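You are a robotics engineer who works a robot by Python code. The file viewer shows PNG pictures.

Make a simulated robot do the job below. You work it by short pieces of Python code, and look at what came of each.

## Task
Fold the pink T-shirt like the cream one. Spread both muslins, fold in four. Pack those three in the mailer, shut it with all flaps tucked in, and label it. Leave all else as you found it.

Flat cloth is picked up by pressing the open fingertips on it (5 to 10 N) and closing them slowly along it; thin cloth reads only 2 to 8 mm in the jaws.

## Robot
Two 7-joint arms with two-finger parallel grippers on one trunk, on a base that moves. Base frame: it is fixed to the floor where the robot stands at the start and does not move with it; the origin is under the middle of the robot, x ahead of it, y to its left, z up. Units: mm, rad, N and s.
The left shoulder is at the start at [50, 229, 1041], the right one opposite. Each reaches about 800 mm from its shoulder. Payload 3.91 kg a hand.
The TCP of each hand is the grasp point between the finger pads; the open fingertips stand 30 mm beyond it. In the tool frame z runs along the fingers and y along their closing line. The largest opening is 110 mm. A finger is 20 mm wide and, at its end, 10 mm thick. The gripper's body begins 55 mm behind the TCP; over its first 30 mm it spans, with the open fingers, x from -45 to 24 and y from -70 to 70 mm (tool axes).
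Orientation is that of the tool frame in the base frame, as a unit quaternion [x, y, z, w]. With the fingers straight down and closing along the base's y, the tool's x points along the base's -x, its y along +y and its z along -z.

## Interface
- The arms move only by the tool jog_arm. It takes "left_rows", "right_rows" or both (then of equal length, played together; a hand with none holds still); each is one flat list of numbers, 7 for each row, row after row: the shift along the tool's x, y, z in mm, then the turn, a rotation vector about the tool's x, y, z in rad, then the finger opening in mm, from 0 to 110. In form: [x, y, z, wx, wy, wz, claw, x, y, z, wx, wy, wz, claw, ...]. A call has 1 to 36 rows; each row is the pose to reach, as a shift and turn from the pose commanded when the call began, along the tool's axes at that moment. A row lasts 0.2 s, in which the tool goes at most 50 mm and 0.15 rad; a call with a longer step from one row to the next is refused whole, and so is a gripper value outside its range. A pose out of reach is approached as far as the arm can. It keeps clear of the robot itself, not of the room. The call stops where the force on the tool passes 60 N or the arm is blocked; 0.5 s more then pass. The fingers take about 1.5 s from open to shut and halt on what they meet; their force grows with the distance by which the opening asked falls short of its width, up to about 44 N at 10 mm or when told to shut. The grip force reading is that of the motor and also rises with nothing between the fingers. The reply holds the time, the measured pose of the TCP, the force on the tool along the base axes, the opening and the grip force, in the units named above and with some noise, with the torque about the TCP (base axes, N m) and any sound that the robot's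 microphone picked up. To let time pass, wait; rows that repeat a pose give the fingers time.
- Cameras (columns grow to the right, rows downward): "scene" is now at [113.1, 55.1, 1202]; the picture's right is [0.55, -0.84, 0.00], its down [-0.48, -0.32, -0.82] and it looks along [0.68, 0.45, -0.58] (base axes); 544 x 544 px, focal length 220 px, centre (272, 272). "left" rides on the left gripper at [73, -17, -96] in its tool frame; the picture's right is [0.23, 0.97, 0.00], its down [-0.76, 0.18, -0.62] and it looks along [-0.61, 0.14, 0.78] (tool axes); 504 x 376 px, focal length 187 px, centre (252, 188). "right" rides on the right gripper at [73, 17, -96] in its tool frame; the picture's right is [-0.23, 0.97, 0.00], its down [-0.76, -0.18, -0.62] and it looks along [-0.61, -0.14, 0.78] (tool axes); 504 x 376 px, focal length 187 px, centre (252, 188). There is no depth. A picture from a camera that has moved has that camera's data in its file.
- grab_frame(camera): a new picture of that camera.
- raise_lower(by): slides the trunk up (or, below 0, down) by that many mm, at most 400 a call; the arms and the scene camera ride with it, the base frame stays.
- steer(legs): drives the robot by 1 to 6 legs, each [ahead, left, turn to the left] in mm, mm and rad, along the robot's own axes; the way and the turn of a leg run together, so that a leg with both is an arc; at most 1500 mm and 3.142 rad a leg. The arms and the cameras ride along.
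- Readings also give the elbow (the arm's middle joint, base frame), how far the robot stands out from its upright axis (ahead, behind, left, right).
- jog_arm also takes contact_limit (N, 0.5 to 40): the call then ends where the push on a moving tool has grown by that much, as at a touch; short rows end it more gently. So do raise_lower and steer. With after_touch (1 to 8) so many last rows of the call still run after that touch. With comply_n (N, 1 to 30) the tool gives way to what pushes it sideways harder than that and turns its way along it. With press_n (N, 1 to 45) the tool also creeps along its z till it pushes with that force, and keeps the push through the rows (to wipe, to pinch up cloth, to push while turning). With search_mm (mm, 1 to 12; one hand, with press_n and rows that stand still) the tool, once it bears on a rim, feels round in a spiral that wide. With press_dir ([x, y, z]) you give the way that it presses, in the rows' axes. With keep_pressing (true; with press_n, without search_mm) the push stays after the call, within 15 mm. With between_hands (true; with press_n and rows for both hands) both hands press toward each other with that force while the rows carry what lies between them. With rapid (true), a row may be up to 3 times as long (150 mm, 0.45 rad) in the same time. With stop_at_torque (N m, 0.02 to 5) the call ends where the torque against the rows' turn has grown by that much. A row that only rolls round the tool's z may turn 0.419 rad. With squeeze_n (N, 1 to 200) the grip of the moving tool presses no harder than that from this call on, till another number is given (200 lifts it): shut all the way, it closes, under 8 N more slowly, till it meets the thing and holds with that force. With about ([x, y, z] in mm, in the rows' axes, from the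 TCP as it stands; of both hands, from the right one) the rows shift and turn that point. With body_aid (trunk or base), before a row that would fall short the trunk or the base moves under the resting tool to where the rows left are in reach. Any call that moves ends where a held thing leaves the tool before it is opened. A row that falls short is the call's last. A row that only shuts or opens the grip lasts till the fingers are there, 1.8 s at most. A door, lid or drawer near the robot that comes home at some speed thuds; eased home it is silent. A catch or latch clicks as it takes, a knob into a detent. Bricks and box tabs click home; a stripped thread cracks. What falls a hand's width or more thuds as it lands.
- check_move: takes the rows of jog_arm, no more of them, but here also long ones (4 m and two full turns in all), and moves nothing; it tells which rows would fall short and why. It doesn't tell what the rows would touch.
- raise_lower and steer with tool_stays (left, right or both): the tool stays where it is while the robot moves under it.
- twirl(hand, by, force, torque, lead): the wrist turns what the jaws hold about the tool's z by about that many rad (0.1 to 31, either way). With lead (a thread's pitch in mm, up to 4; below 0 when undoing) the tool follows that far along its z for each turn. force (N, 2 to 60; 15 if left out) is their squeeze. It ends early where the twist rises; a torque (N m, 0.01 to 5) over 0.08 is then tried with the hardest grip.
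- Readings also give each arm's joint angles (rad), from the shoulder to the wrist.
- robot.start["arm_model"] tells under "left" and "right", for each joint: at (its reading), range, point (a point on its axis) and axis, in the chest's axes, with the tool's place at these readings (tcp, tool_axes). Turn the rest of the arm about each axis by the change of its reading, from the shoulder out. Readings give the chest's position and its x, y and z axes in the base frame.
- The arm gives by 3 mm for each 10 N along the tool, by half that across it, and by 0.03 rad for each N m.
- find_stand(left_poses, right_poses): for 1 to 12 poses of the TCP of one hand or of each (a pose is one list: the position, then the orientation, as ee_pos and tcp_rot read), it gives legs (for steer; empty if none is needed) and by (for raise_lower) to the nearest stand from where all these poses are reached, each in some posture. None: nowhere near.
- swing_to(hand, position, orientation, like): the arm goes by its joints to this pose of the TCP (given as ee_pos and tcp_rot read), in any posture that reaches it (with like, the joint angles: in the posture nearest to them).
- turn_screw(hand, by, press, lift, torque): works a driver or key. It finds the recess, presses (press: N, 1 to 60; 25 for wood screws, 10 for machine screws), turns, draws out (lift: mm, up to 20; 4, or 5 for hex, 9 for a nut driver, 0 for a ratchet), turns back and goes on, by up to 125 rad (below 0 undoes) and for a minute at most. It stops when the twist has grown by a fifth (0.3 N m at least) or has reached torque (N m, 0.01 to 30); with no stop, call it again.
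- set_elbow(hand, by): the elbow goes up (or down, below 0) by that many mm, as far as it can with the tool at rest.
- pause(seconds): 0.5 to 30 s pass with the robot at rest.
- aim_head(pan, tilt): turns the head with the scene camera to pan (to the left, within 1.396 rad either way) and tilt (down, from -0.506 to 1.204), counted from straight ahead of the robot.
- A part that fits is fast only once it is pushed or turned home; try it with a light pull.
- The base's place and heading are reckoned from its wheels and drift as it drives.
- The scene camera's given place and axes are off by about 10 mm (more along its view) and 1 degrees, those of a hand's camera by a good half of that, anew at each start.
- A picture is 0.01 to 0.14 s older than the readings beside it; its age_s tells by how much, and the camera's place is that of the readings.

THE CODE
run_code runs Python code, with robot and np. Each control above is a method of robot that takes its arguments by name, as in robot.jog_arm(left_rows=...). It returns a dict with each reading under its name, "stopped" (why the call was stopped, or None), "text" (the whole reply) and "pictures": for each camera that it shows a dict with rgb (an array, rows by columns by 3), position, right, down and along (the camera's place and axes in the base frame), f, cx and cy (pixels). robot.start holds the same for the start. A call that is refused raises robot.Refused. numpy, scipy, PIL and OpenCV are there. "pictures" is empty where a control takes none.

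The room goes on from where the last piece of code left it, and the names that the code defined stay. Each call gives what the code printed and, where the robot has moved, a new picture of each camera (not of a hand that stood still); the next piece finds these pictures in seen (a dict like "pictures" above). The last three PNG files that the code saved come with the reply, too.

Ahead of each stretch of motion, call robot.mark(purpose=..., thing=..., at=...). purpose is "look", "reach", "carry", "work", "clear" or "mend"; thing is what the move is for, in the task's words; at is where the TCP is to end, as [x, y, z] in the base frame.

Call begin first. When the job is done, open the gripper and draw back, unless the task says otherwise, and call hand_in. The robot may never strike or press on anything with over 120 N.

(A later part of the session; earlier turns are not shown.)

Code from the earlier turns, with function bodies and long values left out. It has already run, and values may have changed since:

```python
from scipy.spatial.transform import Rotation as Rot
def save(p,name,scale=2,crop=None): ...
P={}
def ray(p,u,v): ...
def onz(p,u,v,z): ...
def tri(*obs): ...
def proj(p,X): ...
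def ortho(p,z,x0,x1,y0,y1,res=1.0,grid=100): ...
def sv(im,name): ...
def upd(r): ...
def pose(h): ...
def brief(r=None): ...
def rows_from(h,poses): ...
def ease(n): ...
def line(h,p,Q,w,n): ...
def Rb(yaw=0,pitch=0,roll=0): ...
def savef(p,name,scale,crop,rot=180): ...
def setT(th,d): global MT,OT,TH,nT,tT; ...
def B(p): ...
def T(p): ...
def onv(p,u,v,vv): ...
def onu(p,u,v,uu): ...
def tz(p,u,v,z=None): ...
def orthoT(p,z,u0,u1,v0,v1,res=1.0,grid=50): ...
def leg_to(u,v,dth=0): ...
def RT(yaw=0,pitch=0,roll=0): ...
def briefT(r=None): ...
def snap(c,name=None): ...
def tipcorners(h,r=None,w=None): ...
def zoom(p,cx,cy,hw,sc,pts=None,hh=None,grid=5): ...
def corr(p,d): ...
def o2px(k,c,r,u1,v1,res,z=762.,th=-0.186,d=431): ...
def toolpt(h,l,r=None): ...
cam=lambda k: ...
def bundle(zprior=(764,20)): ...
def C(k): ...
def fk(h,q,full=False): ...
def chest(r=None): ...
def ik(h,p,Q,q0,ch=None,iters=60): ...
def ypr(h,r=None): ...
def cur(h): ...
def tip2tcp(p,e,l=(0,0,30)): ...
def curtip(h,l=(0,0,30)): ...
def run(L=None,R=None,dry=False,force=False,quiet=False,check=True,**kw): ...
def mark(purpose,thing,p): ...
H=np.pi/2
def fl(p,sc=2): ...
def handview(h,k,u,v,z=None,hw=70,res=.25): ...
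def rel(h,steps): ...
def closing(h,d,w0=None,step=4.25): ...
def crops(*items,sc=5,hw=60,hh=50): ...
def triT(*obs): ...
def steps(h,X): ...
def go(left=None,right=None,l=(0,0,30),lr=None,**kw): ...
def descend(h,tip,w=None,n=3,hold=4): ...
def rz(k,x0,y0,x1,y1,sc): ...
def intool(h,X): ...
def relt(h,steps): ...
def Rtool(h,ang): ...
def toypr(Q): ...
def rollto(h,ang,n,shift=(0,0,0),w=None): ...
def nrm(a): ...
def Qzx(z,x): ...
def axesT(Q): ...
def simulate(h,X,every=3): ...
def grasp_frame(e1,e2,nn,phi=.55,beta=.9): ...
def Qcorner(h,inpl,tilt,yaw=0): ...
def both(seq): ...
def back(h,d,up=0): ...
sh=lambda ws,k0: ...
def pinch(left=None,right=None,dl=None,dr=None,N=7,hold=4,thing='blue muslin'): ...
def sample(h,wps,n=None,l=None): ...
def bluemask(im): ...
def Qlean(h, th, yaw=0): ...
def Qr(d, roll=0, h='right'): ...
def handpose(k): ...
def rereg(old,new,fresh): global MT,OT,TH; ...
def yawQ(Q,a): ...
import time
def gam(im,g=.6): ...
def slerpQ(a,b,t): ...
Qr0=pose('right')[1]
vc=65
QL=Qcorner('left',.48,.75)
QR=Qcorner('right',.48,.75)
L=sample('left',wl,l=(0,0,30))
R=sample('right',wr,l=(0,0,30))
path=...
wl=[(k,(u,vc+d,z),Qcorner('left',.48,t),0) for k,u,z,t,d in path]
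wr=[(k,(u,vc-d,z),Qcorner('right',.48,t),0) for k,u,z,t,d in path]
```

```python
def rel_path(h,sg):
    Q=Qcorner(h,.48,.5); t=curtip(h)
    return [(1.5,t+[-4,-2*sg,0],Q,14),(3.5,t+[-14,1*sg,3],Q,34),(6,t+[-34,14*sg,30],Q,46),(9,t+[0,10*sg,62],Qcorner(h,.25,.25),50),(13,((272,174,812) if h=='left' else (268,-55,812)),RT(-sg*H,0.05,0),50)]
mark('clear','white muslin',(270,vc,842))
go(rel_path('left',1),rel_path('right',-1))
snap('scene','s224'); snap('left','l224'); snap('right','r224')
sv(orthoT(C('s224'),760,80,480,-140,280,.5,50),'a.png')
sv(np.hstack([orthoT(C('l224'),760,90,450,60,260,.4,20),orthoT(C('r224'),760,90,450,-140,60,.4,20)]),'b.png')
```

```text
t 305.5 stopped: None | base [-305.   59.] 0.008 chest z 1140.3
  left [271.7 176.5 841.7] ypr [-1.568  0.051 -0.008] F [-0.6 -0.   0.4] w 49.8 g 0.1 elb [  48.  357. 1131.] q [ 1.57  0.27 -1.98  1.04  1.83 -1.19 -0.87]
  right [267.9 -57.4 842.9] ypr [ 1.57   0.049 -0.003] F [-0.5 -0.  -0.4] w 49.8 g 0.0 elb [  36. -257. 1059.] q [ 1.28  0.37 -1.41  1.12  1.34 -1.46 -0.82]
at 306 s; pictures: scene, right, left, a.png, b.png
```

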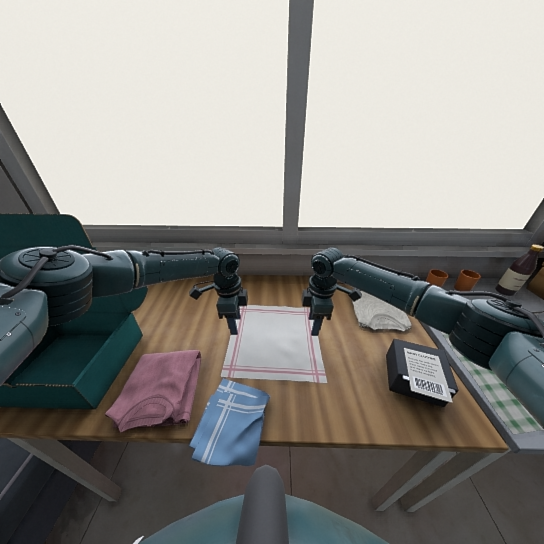

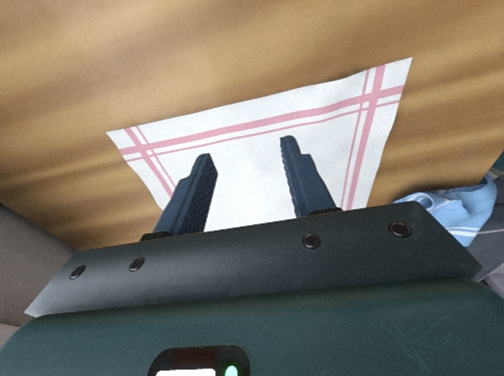

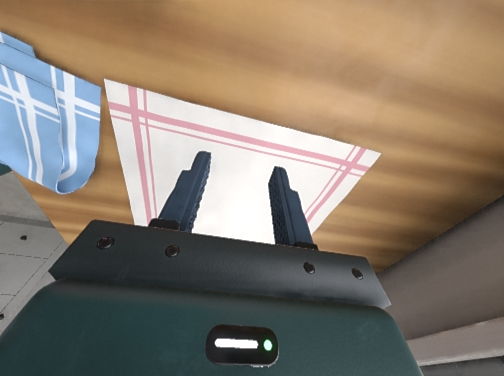

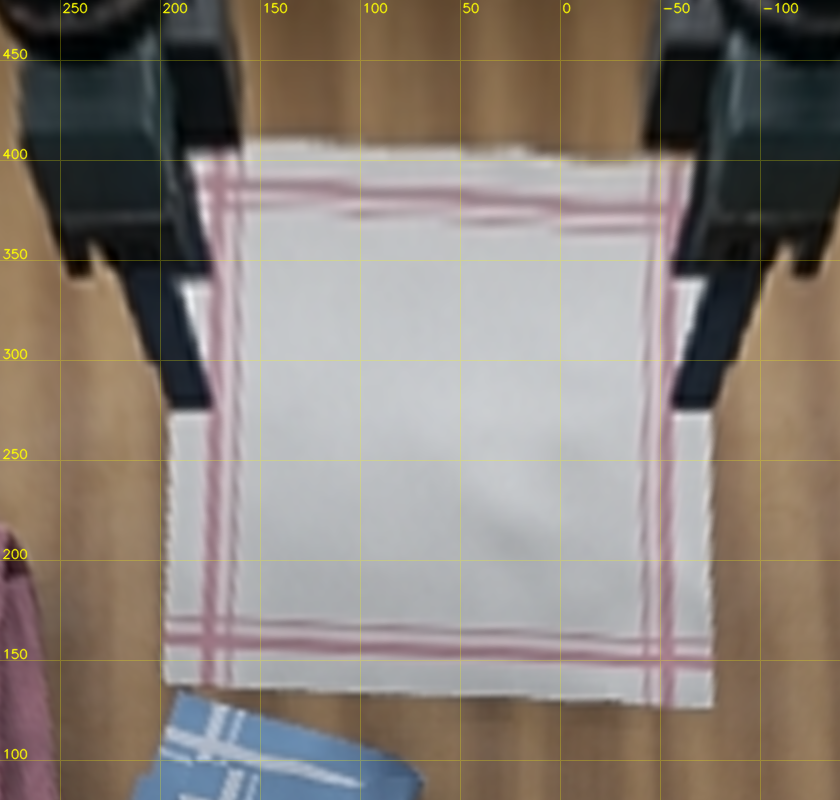

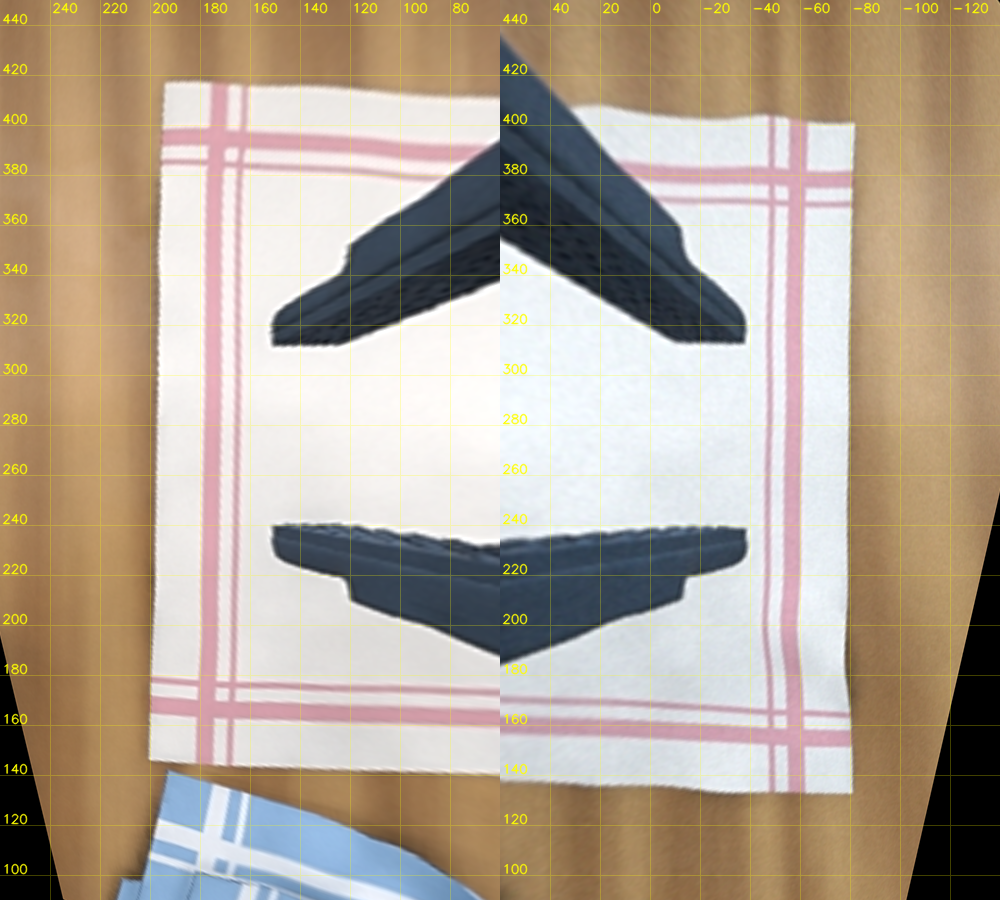

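```python
mark('reach','white muslin',(274,vc,797))
go([(4,(281.5,175,768),RT(-H-.02,0.02,0),50)],[(4,(266.5,-58,768),RT(H-.02,0.02,0),50)],quiet=True)
r=pinch(left=(281.5,175,762),right=(266.5,-58,762),dl=(0,1.5,0),dr=(0,-1.5,0),N=7.5,thing='white muslin')
snap('scene','s225'); snap('left','l225'); snap('right','r225')
sv(orthoT(C('s225'),760,80,480,-140,280,.5,50),'a.png')
sv(np.hstack([orthoT(C('l225'),760,90,450,60,260,.4,20),orthoT(C('r225'),760,90,450,-140,60,.4,20)]),'b.png')
```

```text
[('left', array([282.3, 174.5, 760.3]), 7.4), ('right', array([266.1, -57.5, 758.4]), 7.2)]
t 313.5 stopped: None | base [-305.   59.] 0.008 chest z 1139.7
  left [282.3 176.2 790.1] ypr [-1.594  0.02   0.002] F [-1.8 -0.2  8.2] w 2.3 g 44.1 elb [  50.  330. 1095.] q [ 1.45  0.18 -2.    0.85  1.8  -1.15 -0.96]
  right [266.2 -59.2 788.5] ypr [ 1.552  0.02  -0.003] F [-1.6  0.4  7.8] w 2.4 g 43.6 elb [  32. -243. 1033.] q [ 1.2   0.32 -1.43  1.02  1.27 -1.39 -0.84]
at 314 s; pictures: scene, right, left, a.png, b.png
```

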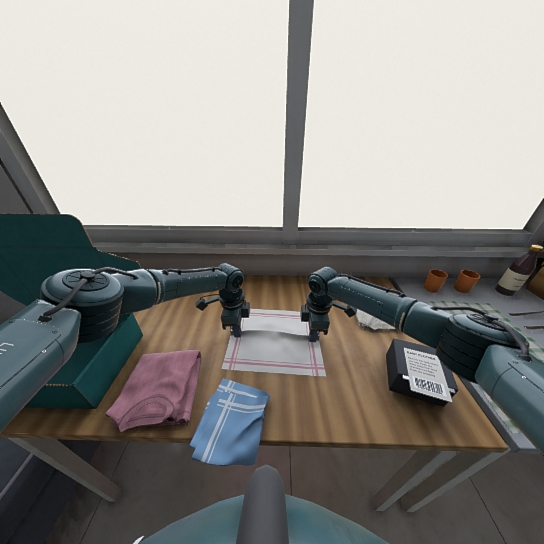

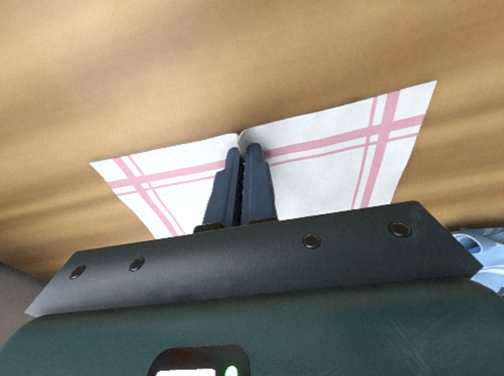

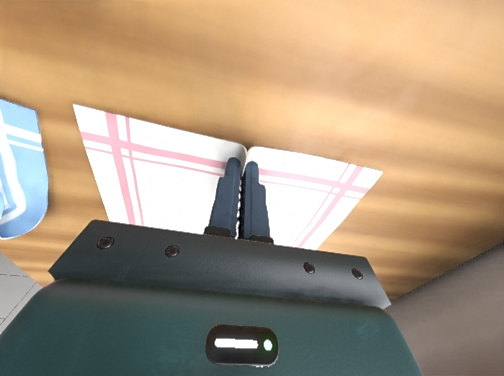

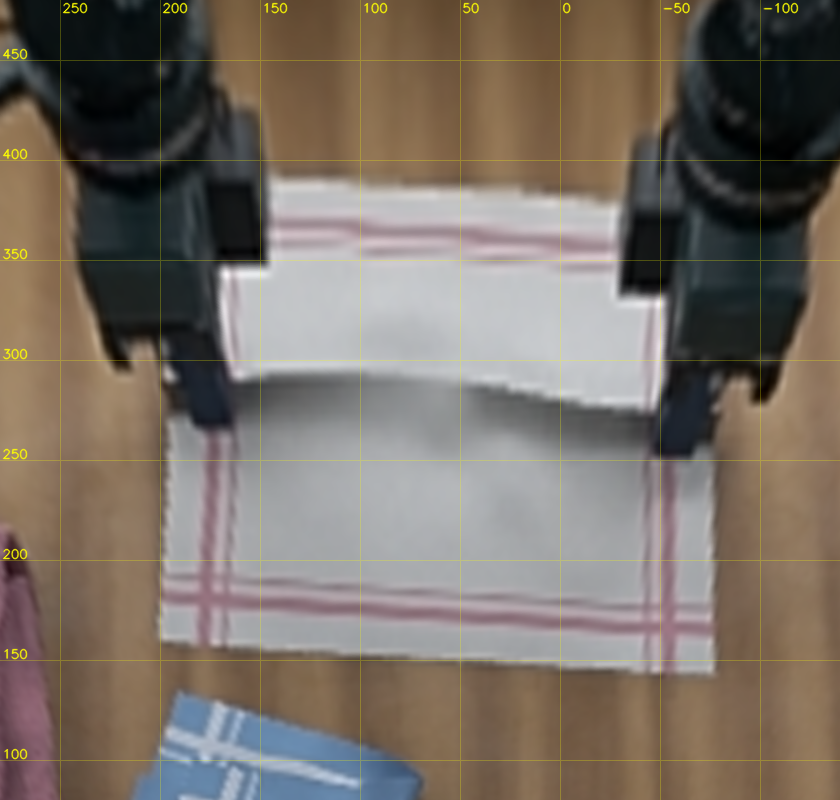

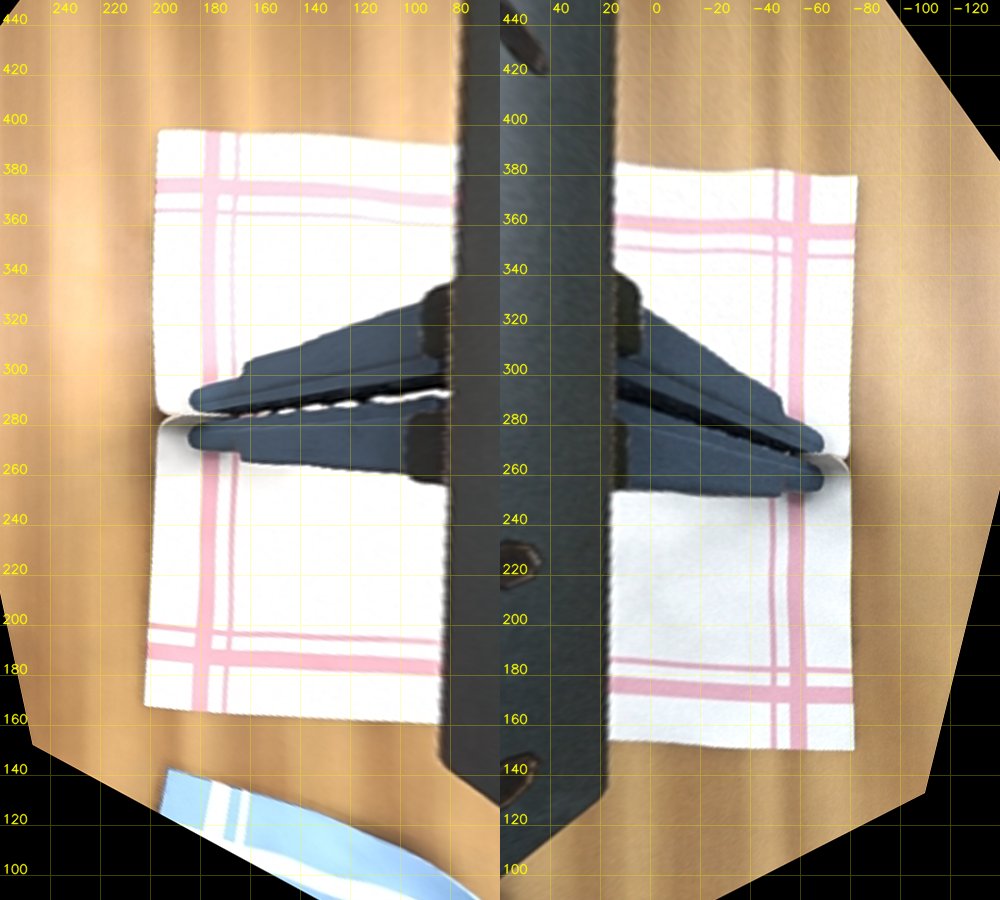

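```python
def pair(c,half,ang,z,pitch=0.,lean=0.):
    """two hands on a line through c; ang = turn of the pair; lean>0: wrists toward the robot"""
    Ry=Rot.from_euler('z',ang); out=[]
    for h,sg in(('left',1),('right',-1)):
        out.append((np.r_[c,z]+Ry.apply([0,sg*half,0]),Qcorner(h,pitch,lean,ang)))
    return out
for half,pt in ((48,.1),(48,.15),(50,.2),(52,.15)):
    a=pair((240,40),80,.3,800,pt); b=pair((205,10),half,.78,775,pt)
    print(half,pt); go([(5,)+a[0]+(60,),(12,)+b[0]+(70,)],[(5,)+a[1]+(60,),(12,)+b[1]+(70,)],dry=True)
```

```text
48 0.1
left max step 25.5 0.091
right max step 13.3 0.091
every row is in reach
48 0.15
left max step 25.3 0.091
right max step 13.1 0.091
every row is in reach
50 0.2
left max step 25.1 0.096
right max step 12.9 0.095
every row is in reach
52 0.15
left max step 25.3 0.091
right max step 13.1 0.091
every row is in reach
at 314 s; pictures: scene
```

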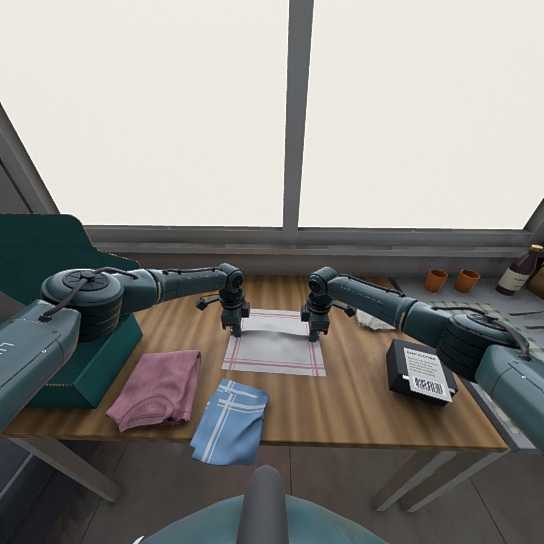

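```python
b=pair((205,10),20,.78,775,0); go([(12,)+b[0]+(70,)],[(12,)+b[1]+(70,)],dry=True)
cs=np.array([207,8.]); d1=np.array([.7071,-.7071]); A1=-.785
keys=[(4,(272,58),118.5,-.068,830,.05),(7,(266,45),118.5,-.2,884,.25),(12,cs+78*d1,118.5,A1,892,.48),(14,cs+67*d1,118.5,A1,866,.5),(17,cs+25*d1,118.5,A1,824,.52),(20,cs-22*d1,118.5,A1,789,.55),(22.5,cs-51*d1,118.5,A1,772,.58)]
wl=[];wr=[]
for k,c,hf,an,z,ln in keys:
    a=pair(c,hf,an,z,.02,ln); wl.append((k,)+a[0]+(0,)); wr.append((k,)+a[1]+(0,))
go(wl,wr,dry=True)
simulate('left',sample('left',wl,l=(0,0,30)),every=4); simulate('right',sample('right',wr,l=(0,0,30)),every=4)
```

```text
left max step 22.0 0.1
right max step 9.2 0.099
every row is in reach
left max step 30.1 0.143
right max step 20.2 0.143
every row is in reach
l 4 tcp [279. 177. 860.] err 0 0.0 q [ 1.61  0.27 -1.99  1.07  1.79 -1.19 -0.89] elb [  46.  359. 1144.] wr [ 269.  181. 1050.]
l 8 tcp [290. 146. 915.] err 0 0.0 q [ 1.73  0.33 -1.98  1.3   1.64 -1.02 -0.91] elb [  39.  378. 1179.] wr [ 236.  167. 1096.]
l 12 tcp [337.  47. 919.] err 0 0.0 q [ 1.58  0.1  -1.8   0.91  1.75 -0.91 -1.59] elb [  53.  306. 1137.] wr [ 277.  112. 1087.]
l 16 tcp [310.  74. 864.] err 0 0.0 q [ 1.52  0.24 -1.88  1.13  1.64 -0.75 -1.47] elb [  48.  349. 1120.] wr [ 246.  142. 1029.]
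l 20 tcp [265. 119. 815.] err 0 0.0 q [ 1.49  0.42 -2.    1.4   1.43 -0.57 -1.28] elb [  31.  404. 1110.] wr [197. 192. 977.]
l 22 tcp [245. 139. 798.] err 0 0.0 q [ 1.48  0.5  -2.03  1.5   1.29 -0.5  -1.18] elb [  20.  427. 1105.] wr [174. 214. 957.]
r 4 tcp [262. -61. 860.] err 0 0.0 q [ 1.29  0.4  -1.4   1.22  1.29 -1.5  -0.69] elb [  33. -268. 1063.] wr [ 253.  -64. 1050.]
r 8 tcp [222. -79. 915.] err 0 0.0 q [ 1.34  0.6  -1.41  1.71  1.09 -1.55 -0.18] elb [  11. -323. 1082.] wr [ 166.  -66. 1096.]
r 12 tcp [ 168. -122.  919.] err 0 0.0 q [ 1.31  0.68 -1.44  1.96  0.93 -1.81  0.42] elb [  -3. -343. 1078.] wr [ 103.  -62. 1087.]
r 16 tcp [141. -95. 864.] err 0 0.0 q [ 1.21  0.6  -1.54  1.98  0.79 -1.8   0.56] elb [   1. -323. 1047.] wr [  73.  -31. 1029.]
r 20 tcp [ 96. -50. 815.] err 0 0.0 q [ 1.1   0.45 -1.64  1.98  0.67 -1.86  0.74] elb [   7. -281. 1009.] wr [ 23.  18. 977.]
r 22 tcp [ 77. -30. 798.] err 0 0.0 q [ 1.06  0.37 -1.69  1.96  0.62 -1.91  0.81] elb [   8. -258.  994.] wr [  1.  41. 957.]
at 314 s; pictures: scene
```

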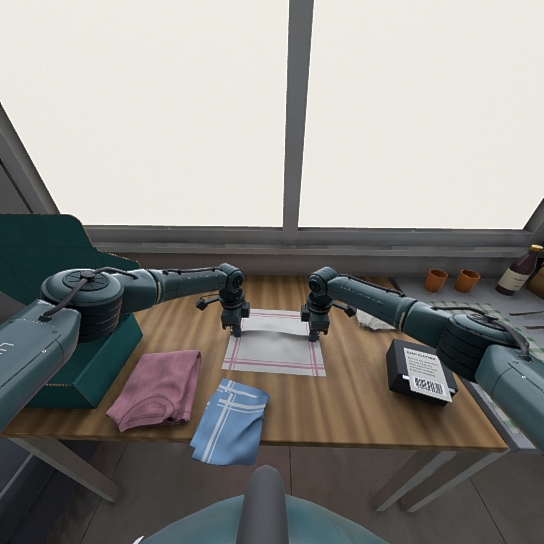

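```python
mark('work','white muslin',(253,-38,919))
go(wl[:3],wr[:3])
time.sleep(.5)
snap('scene','s226'); snap('left','l226'); snap('right','r226')
sv(zoom(P['s226'],300,330,80,6),'a.png'); sv(np.hstack([fl(P['l226'],2),fl(P['r226'],2)]),'b.png')
```

```text
t 317.0 stopped: None | base [-305.   59.] 0.008 chest z 1140.5
  left [335.8  47.6 914. ] ypr [-2.362  0.016  0.484] F [-0.8 -0.4  0.7] w 2.3 g 44.2 elb [  55.  309. 1134.] q [ 1.56  0.11 -1.79  0.93  1.71 -0.91 -1.57]
  right [ 168.4 -122.4  914.2] ypr [ 0.794  0.009 -0.477] F [-0.4  0.1 -0.4] w 2.4 g 43.9 elb [  -2. -343. 1073.] q [ 1.29  0.67 -1.43  1.95  0.92 -1.82  0.41]
at 318 s; pictures: scene, right, left, a.png
```

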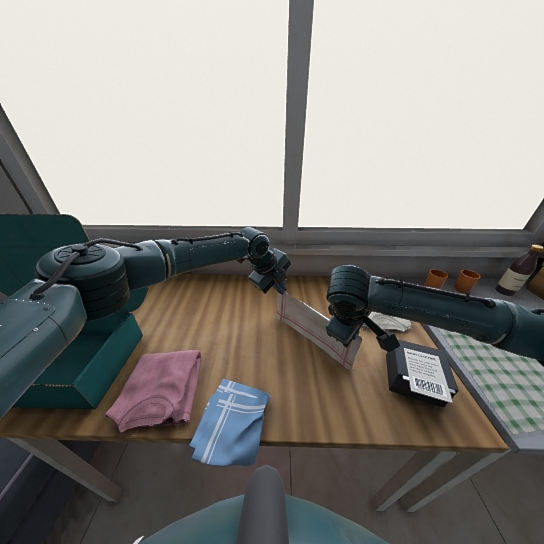

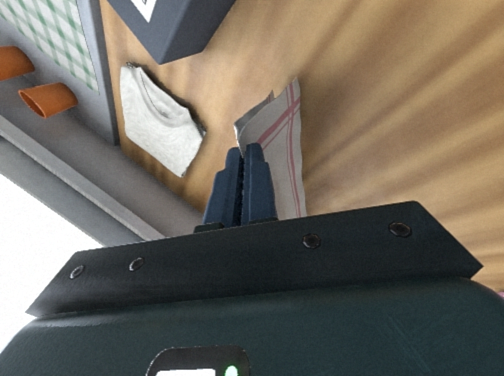

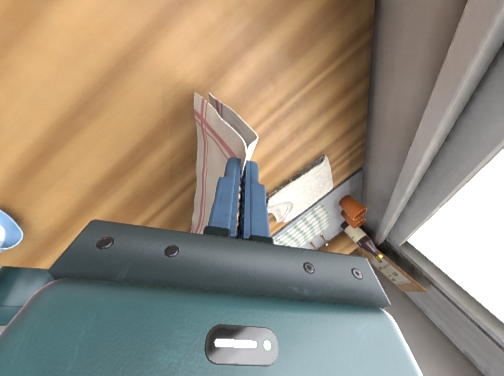

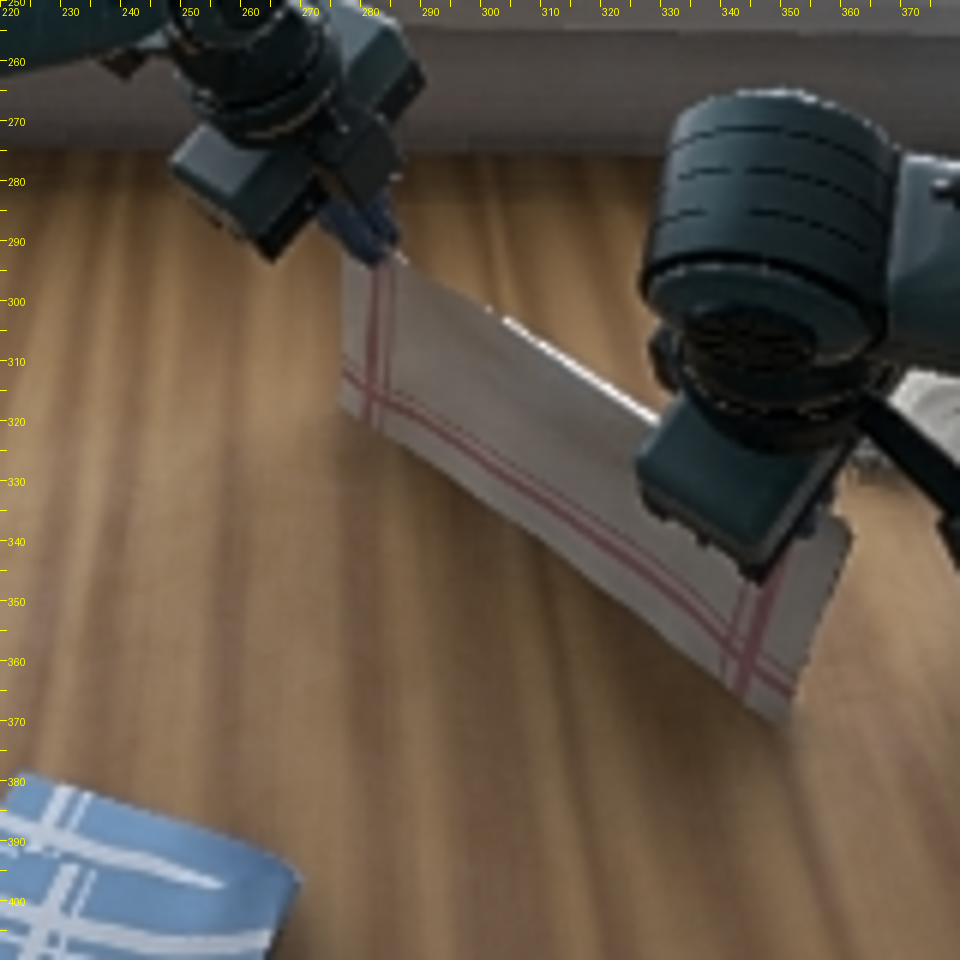

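```python
keys=[(2,cs+62*d1,118.5,A1,872,.48),(4.5,cs+30*d1,118.5,A1,850,.5),(7,cs-8*d1,118.5,A1,815,.52),(9.5,cs-42*d1,118.5,A1,785,.55),(11.5,cs-60*d1,118.5,A1,772,.58)]
wl=[];wr=[]
for k,c,hf,an,z,ln in keys:
    a=pair(c,hf,an,z,.02,ln); wl.append((k,)+a[0]+(0,)); wr.append((k,)+a[1]+(0,))
mark('work','white muslin',(153,62,797))
go(wl,wr)
snap('scene','s227'); snap('left','l227'); snap('right','r227')
sv(orthoT(C('s227'),762,0,400,-180,240,.5,50),'a.png'); sv(np.hstack([fl(P['l227'],2),fl(P['r227'],2)]),'b.png')
```

```text
t 320.8 stopped: None | base [-305.   59.] 0.008 chest z 1141.0
  left [238.1 145.7 799.2] ypr [-2.367  0.017  0.574] F [-1.  -0.3  0.8] w 2.3 g 44.3 elb [  17.  436. 1107.] q [ 1.48  0.53 -2.03  1.54  1.26 -0.51 -1.15]
  right [ 70.8 -22.  798.2] ypr [ 0.799  0.021 -0.574] F [-0.5 -0.1 -0.6] w 2.4 g 43.7 elb [  27. -245. 1021.] q [ 1.17  0.32 -1.81  1.96  0.72 -1.85  0.93]
at 321 s; pictures: scene, right, left, a.png
```

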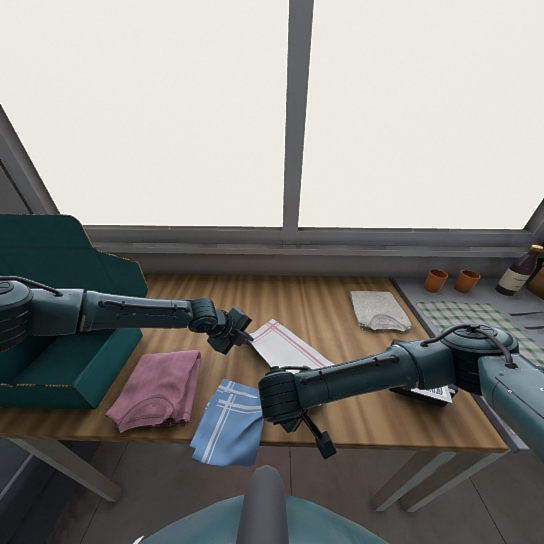

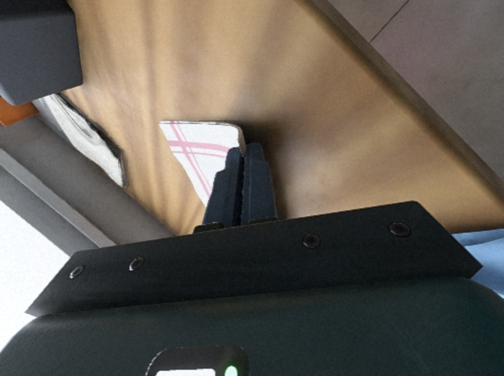

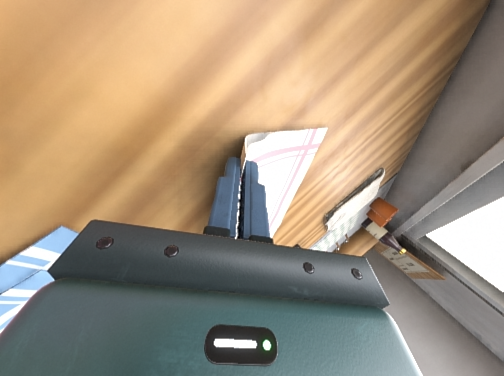

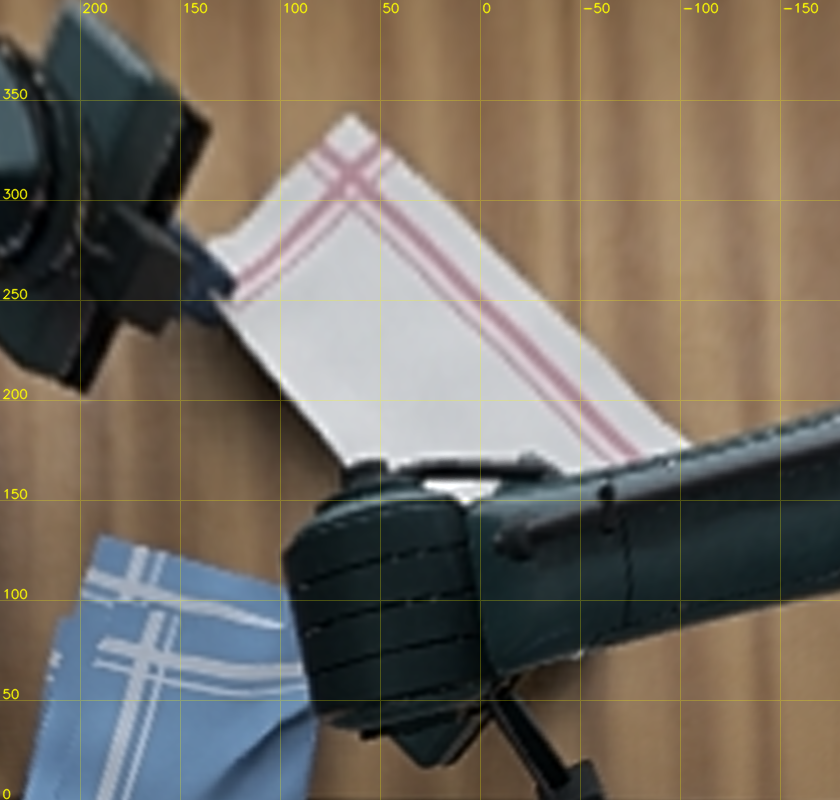

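```python
c2=np.array([199,17.])
keys=[(1.5,cs-63*d1,118,A1,773,.02,.58,14),(3.5,cs-72*d1,118,A1,777,.02,.56,34),(6,cs-90*d1,118,A1,803,.03,.45,44),(9,cs-50*d1,108,-.45,828,.06,.22,54),(13,c2-8*d1,85,.15,828,.1,.05,64),(18,c2,56,.785,812,.12,0,72)]
wl=[];wr=[]
for k,c,hf,an,z,pt,ln,w in keys:
    a=pair(c,hf,an,z,pt,ln); wl.append((k,)+a[0]+(w,)); wr.append((k,)+a[1]+(w,))
mark('clear','white muslin',(199,17,842))
go(wl,wr)
snap('scene','s228'); snap('left','l228'); snap('right','r228')
sv(orthoT(C('s228'),762,0,400,-180,240,.5,50),'a.png')
sv(np.hstack([orthoT(C('l228'),762,30,370,-150,190,.45,20),orthoT(C('r228'),762,30,370,-150,190,.45,20)]),'b.png')
```

```text
t 325.6 stopped: None | base [-305.   59.] 0.008 chest z 1140.7
  left [157.3  58.1 841.7] ypr [-0.79   0.12   0.002] F [-0.4  0.2  0.6] w 72.0 g 0.1 elb [  52.  331. 1158.] q [ 1.66  0.18 -2.04  1.54  1.61 -1.02  0.56]
  right [241.3 -26.  842.6] ypr [ 2.35   0.119 -0.001] F [-0.2 -0.1 -0.4] w 71.6 g 0.1 elb [  46. -248. 1093.] q [ 1.42  0.34 -1.68  1.15  1.62 -1.36 -1.53]
at 326 s; pictures: scene, right, left, a.png, b.png
```

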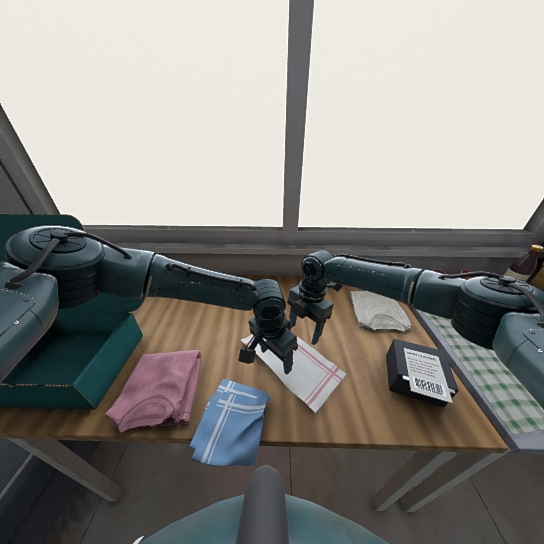

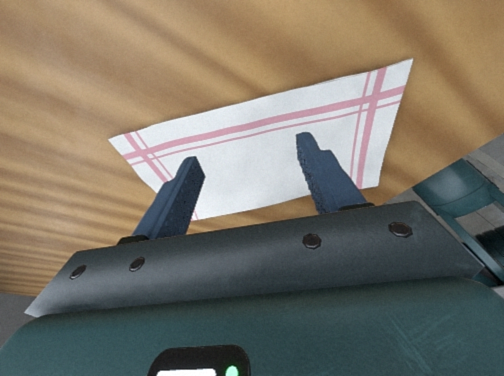

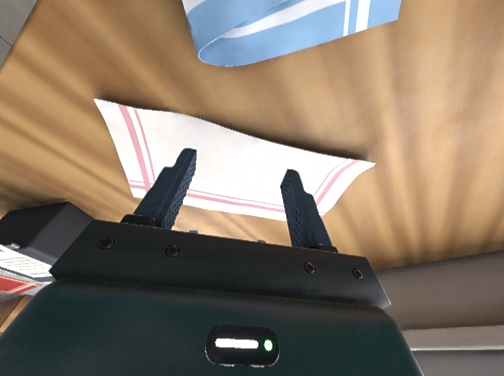

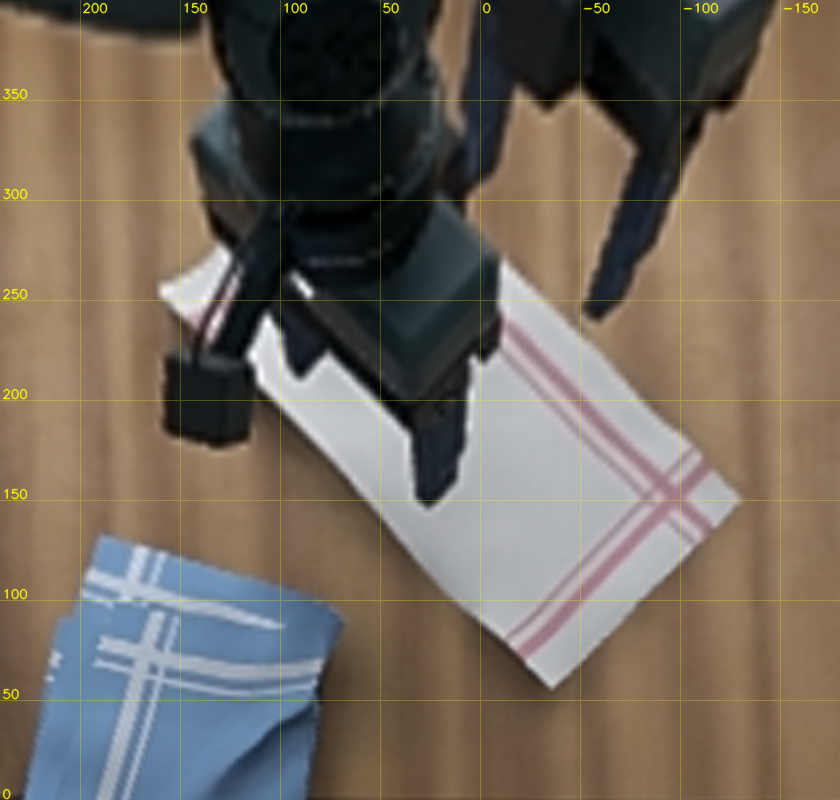

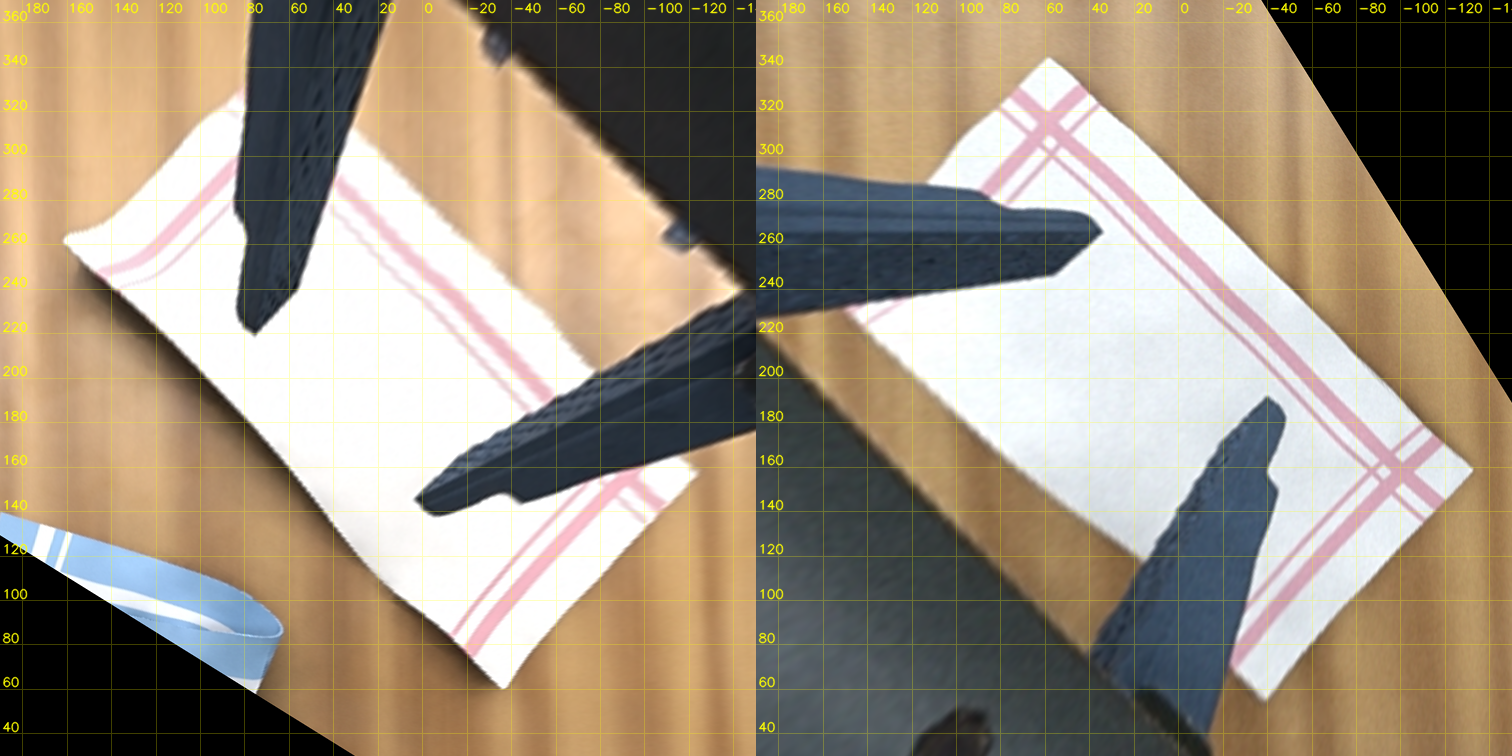

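```python
pl=np.array([173.,48.]); pr=np.array([239.,-24.]); A2=.78
mark('reach','white muslin',(206,12,795))
go([(4,np.r_[pl,773],Qcorner('left',.11,0,A2),72)],[(4,np.r_[pr,771],Qcorner('right',.11,0,A2),72)])
r=pinch(left=np.r_[pl,765],right=np.r_[pr,763],dl=(-1,1,0),dr=(1,-1,0),N=7.5,thing='white muslin')
snap('scene','s229'); snap('left','l229'); snap('right','r229')
sv(orthoT(C('s229'),762,0,400,-180,240,.5,50),'a.png')
sv(np.hstack([orthoT(C('l229'),762,30,370,-150,190,.45,20),orthoT(C('r229'),762,30,370,-150,190,.45,20)]),'b.png')
```

```text
t 326.7 stopped: None | base [-305.   59.] 0.008 chest z 1141.2
  left [170.6  50.6 802.9] ypr [-0.788  0.111 -0.008] F [-0.4 -0.2  0.5] w 72.0 g 0.0 elb [  54.  314. 1128.] q [ 1.56  0.12 -2.05  1.4   1.59 -0.99  0.49]
  right [240.4 -26.9 800.6] ypr [2.353 0.109 0.   ] F [-0.3 -0.1  0. ] w 71.6 g 0.0 elb [  45. -239. 1074.] q [ 1.36  0.31 -1.72  1.09  1.6  -1.29 -1.56]
[('left', array([173.3,  48.4, 760.8]), 7.2), ('right', array([239.5, -23.4, 759.4]), 7.9)]
t 350.2 stopped: None | base [-305.   59.] 0.008 chest z 1141.2
  left [171.5  49.8 792.4] ypr [-0.791  0.119 -0.005] F [ 1.7 -2.7  6.8] w 9.3 g 36.3 elb [  53.  314. 1117.] q [ 1.52  0.12 -2.04  1.38  1.56 -0.99  0.48]
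  right [242.1 -24.9 789.5] ypr [ 2.355  0.105 -0.004] F [-2.4  0.7  8.5] w 3.9 g 44.1 elb [  44. -233. 1065.] q [ 1.32  0.29 -1.7   1.05  1.57 -1.28 -1.58]
at 350 s; pictures: scene, right, left, a.png, b.png
```

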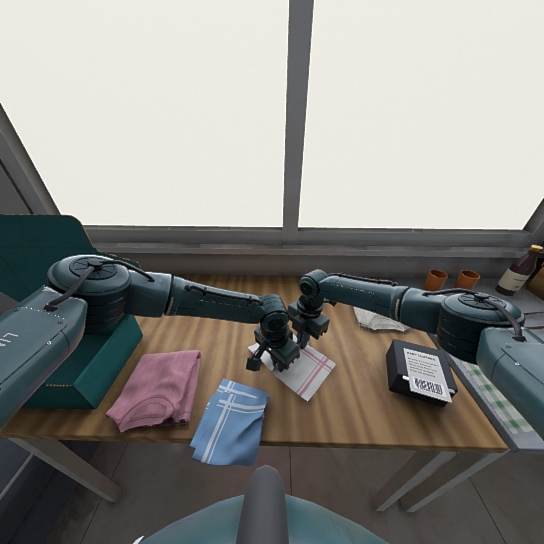

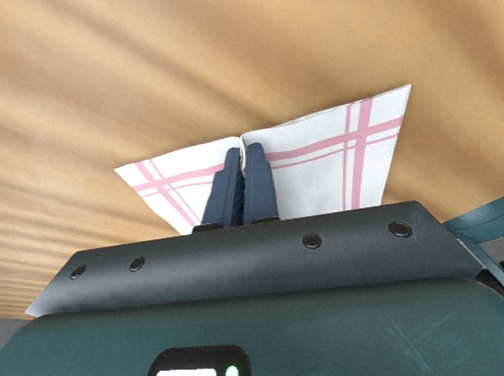

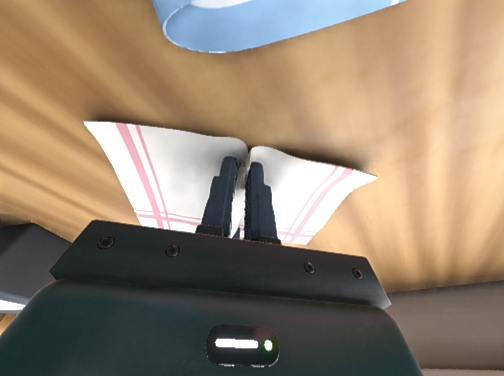

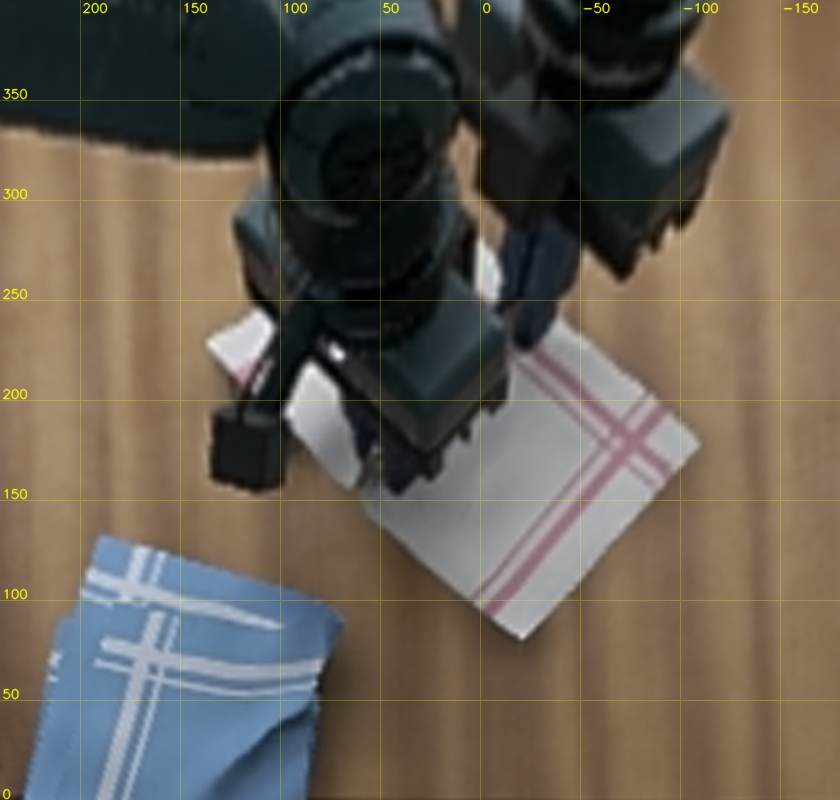

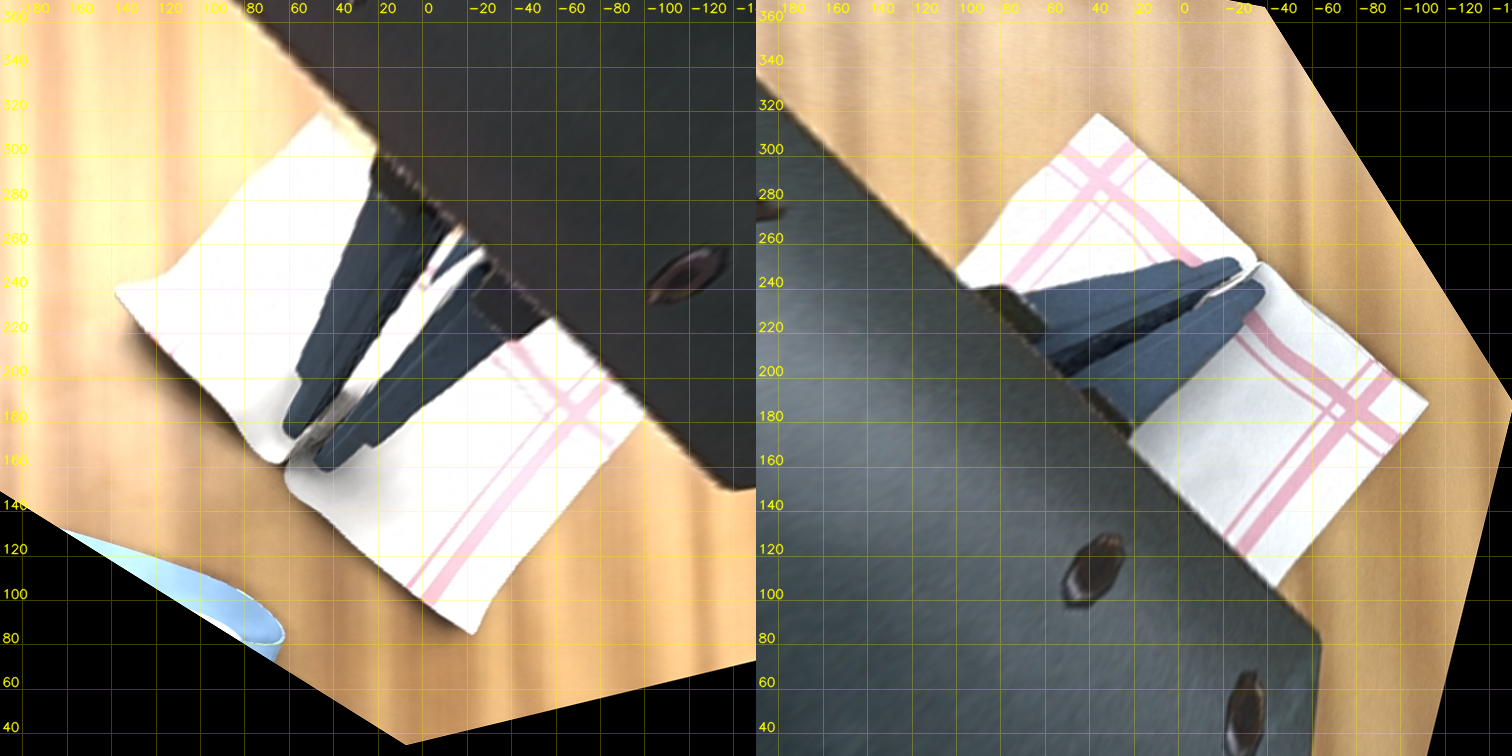

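```python
print(curtip('left'),curtip('right'))
tl,tr=curtip('left'),curtip('right'); c3=(tl[:2]+tr[:2])/2; hf=np.linalg.norm(tl[:2]-tr[:2])/2; A3=np.arctan2(-(tl-tr)[0],(tl-tr)[1]); print(c3,hf,A3)
def pairwp(keys):
    wl=[];wr=[]
    for k,c,hf,an,z,pt,ln,w in keys:
        a=pair(c,hf,an,z,pt,ln); wl.append((k,)+a[0]+(w,)); wr.append((k,)+a[1]+(w,))
    return wl,wr
k1=[(4,c3,hf,.76,825,.11,0,0),(7,c3+[-8,-6],hf,.62,878,.11,.04,0),(13,(135,-48),hf,0,884,.11,.25,0)]
k2=[(15,(118,-48),hf,0,862,.11,.3,0),(17.5,(85,-48),hf,0,840,.11,.35,0),(20,(50,-48),hf,0,808,.11,.4,0),(22.5,(18,-48),hf,0,782,.11,.45,0),(24.5,(0,-48),hf,0,771,.11,.48,0)]
go(*pairwp(k1+k2),dry=True)
mark('work','white muslin',(128,-48,913))
go(*pairwp(k1))
time.sleep(.5)
snap('scene','s230'); snap('left','l230'); snap('right','r230')
sv(zoom(P['s230'],320,370,60,8),'a.png'); sv(np.hstack([rz('l230',160,40,330,220,5),rz('r230',160,40,330,220,5)]),'b.png')
```

```text
[173.86525669  47.14782135 762.61363903] [239.98885963 -22.53818682 759.66533722]
[206.92705816  12.30481726] 48.03246454305282 0.7591732998396385
left max step 21.4 0.146
right max step 24.5 0.145
every row is in reach
t 353.5 stopped: None | base [-305.   59.] 0.008 chest z 1140.2
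  left [127.3   3.5 908.3] ypr [-1.595  0.099  0.245] F [-0.2 -1.3  0.6] w 3.5 g 44.3 elb [  49.  303. 1199.] q [ 1.78  0.09 -1.95  1.7   1.48 -1.09  0.05]
  right [ 128.1 -100.7  908.5] ypr [ 1.597  0.108 -0.244] F [-1.3  1.2 -0.2] w 3.9 g 43.7 elb [ -38. -395. 1128.] q [ 1.52  0.9  -1.68  2.1   1.27 -1.27 -0.32]
at 354 s; pictures: scene, right, left, a.png, b.png
```

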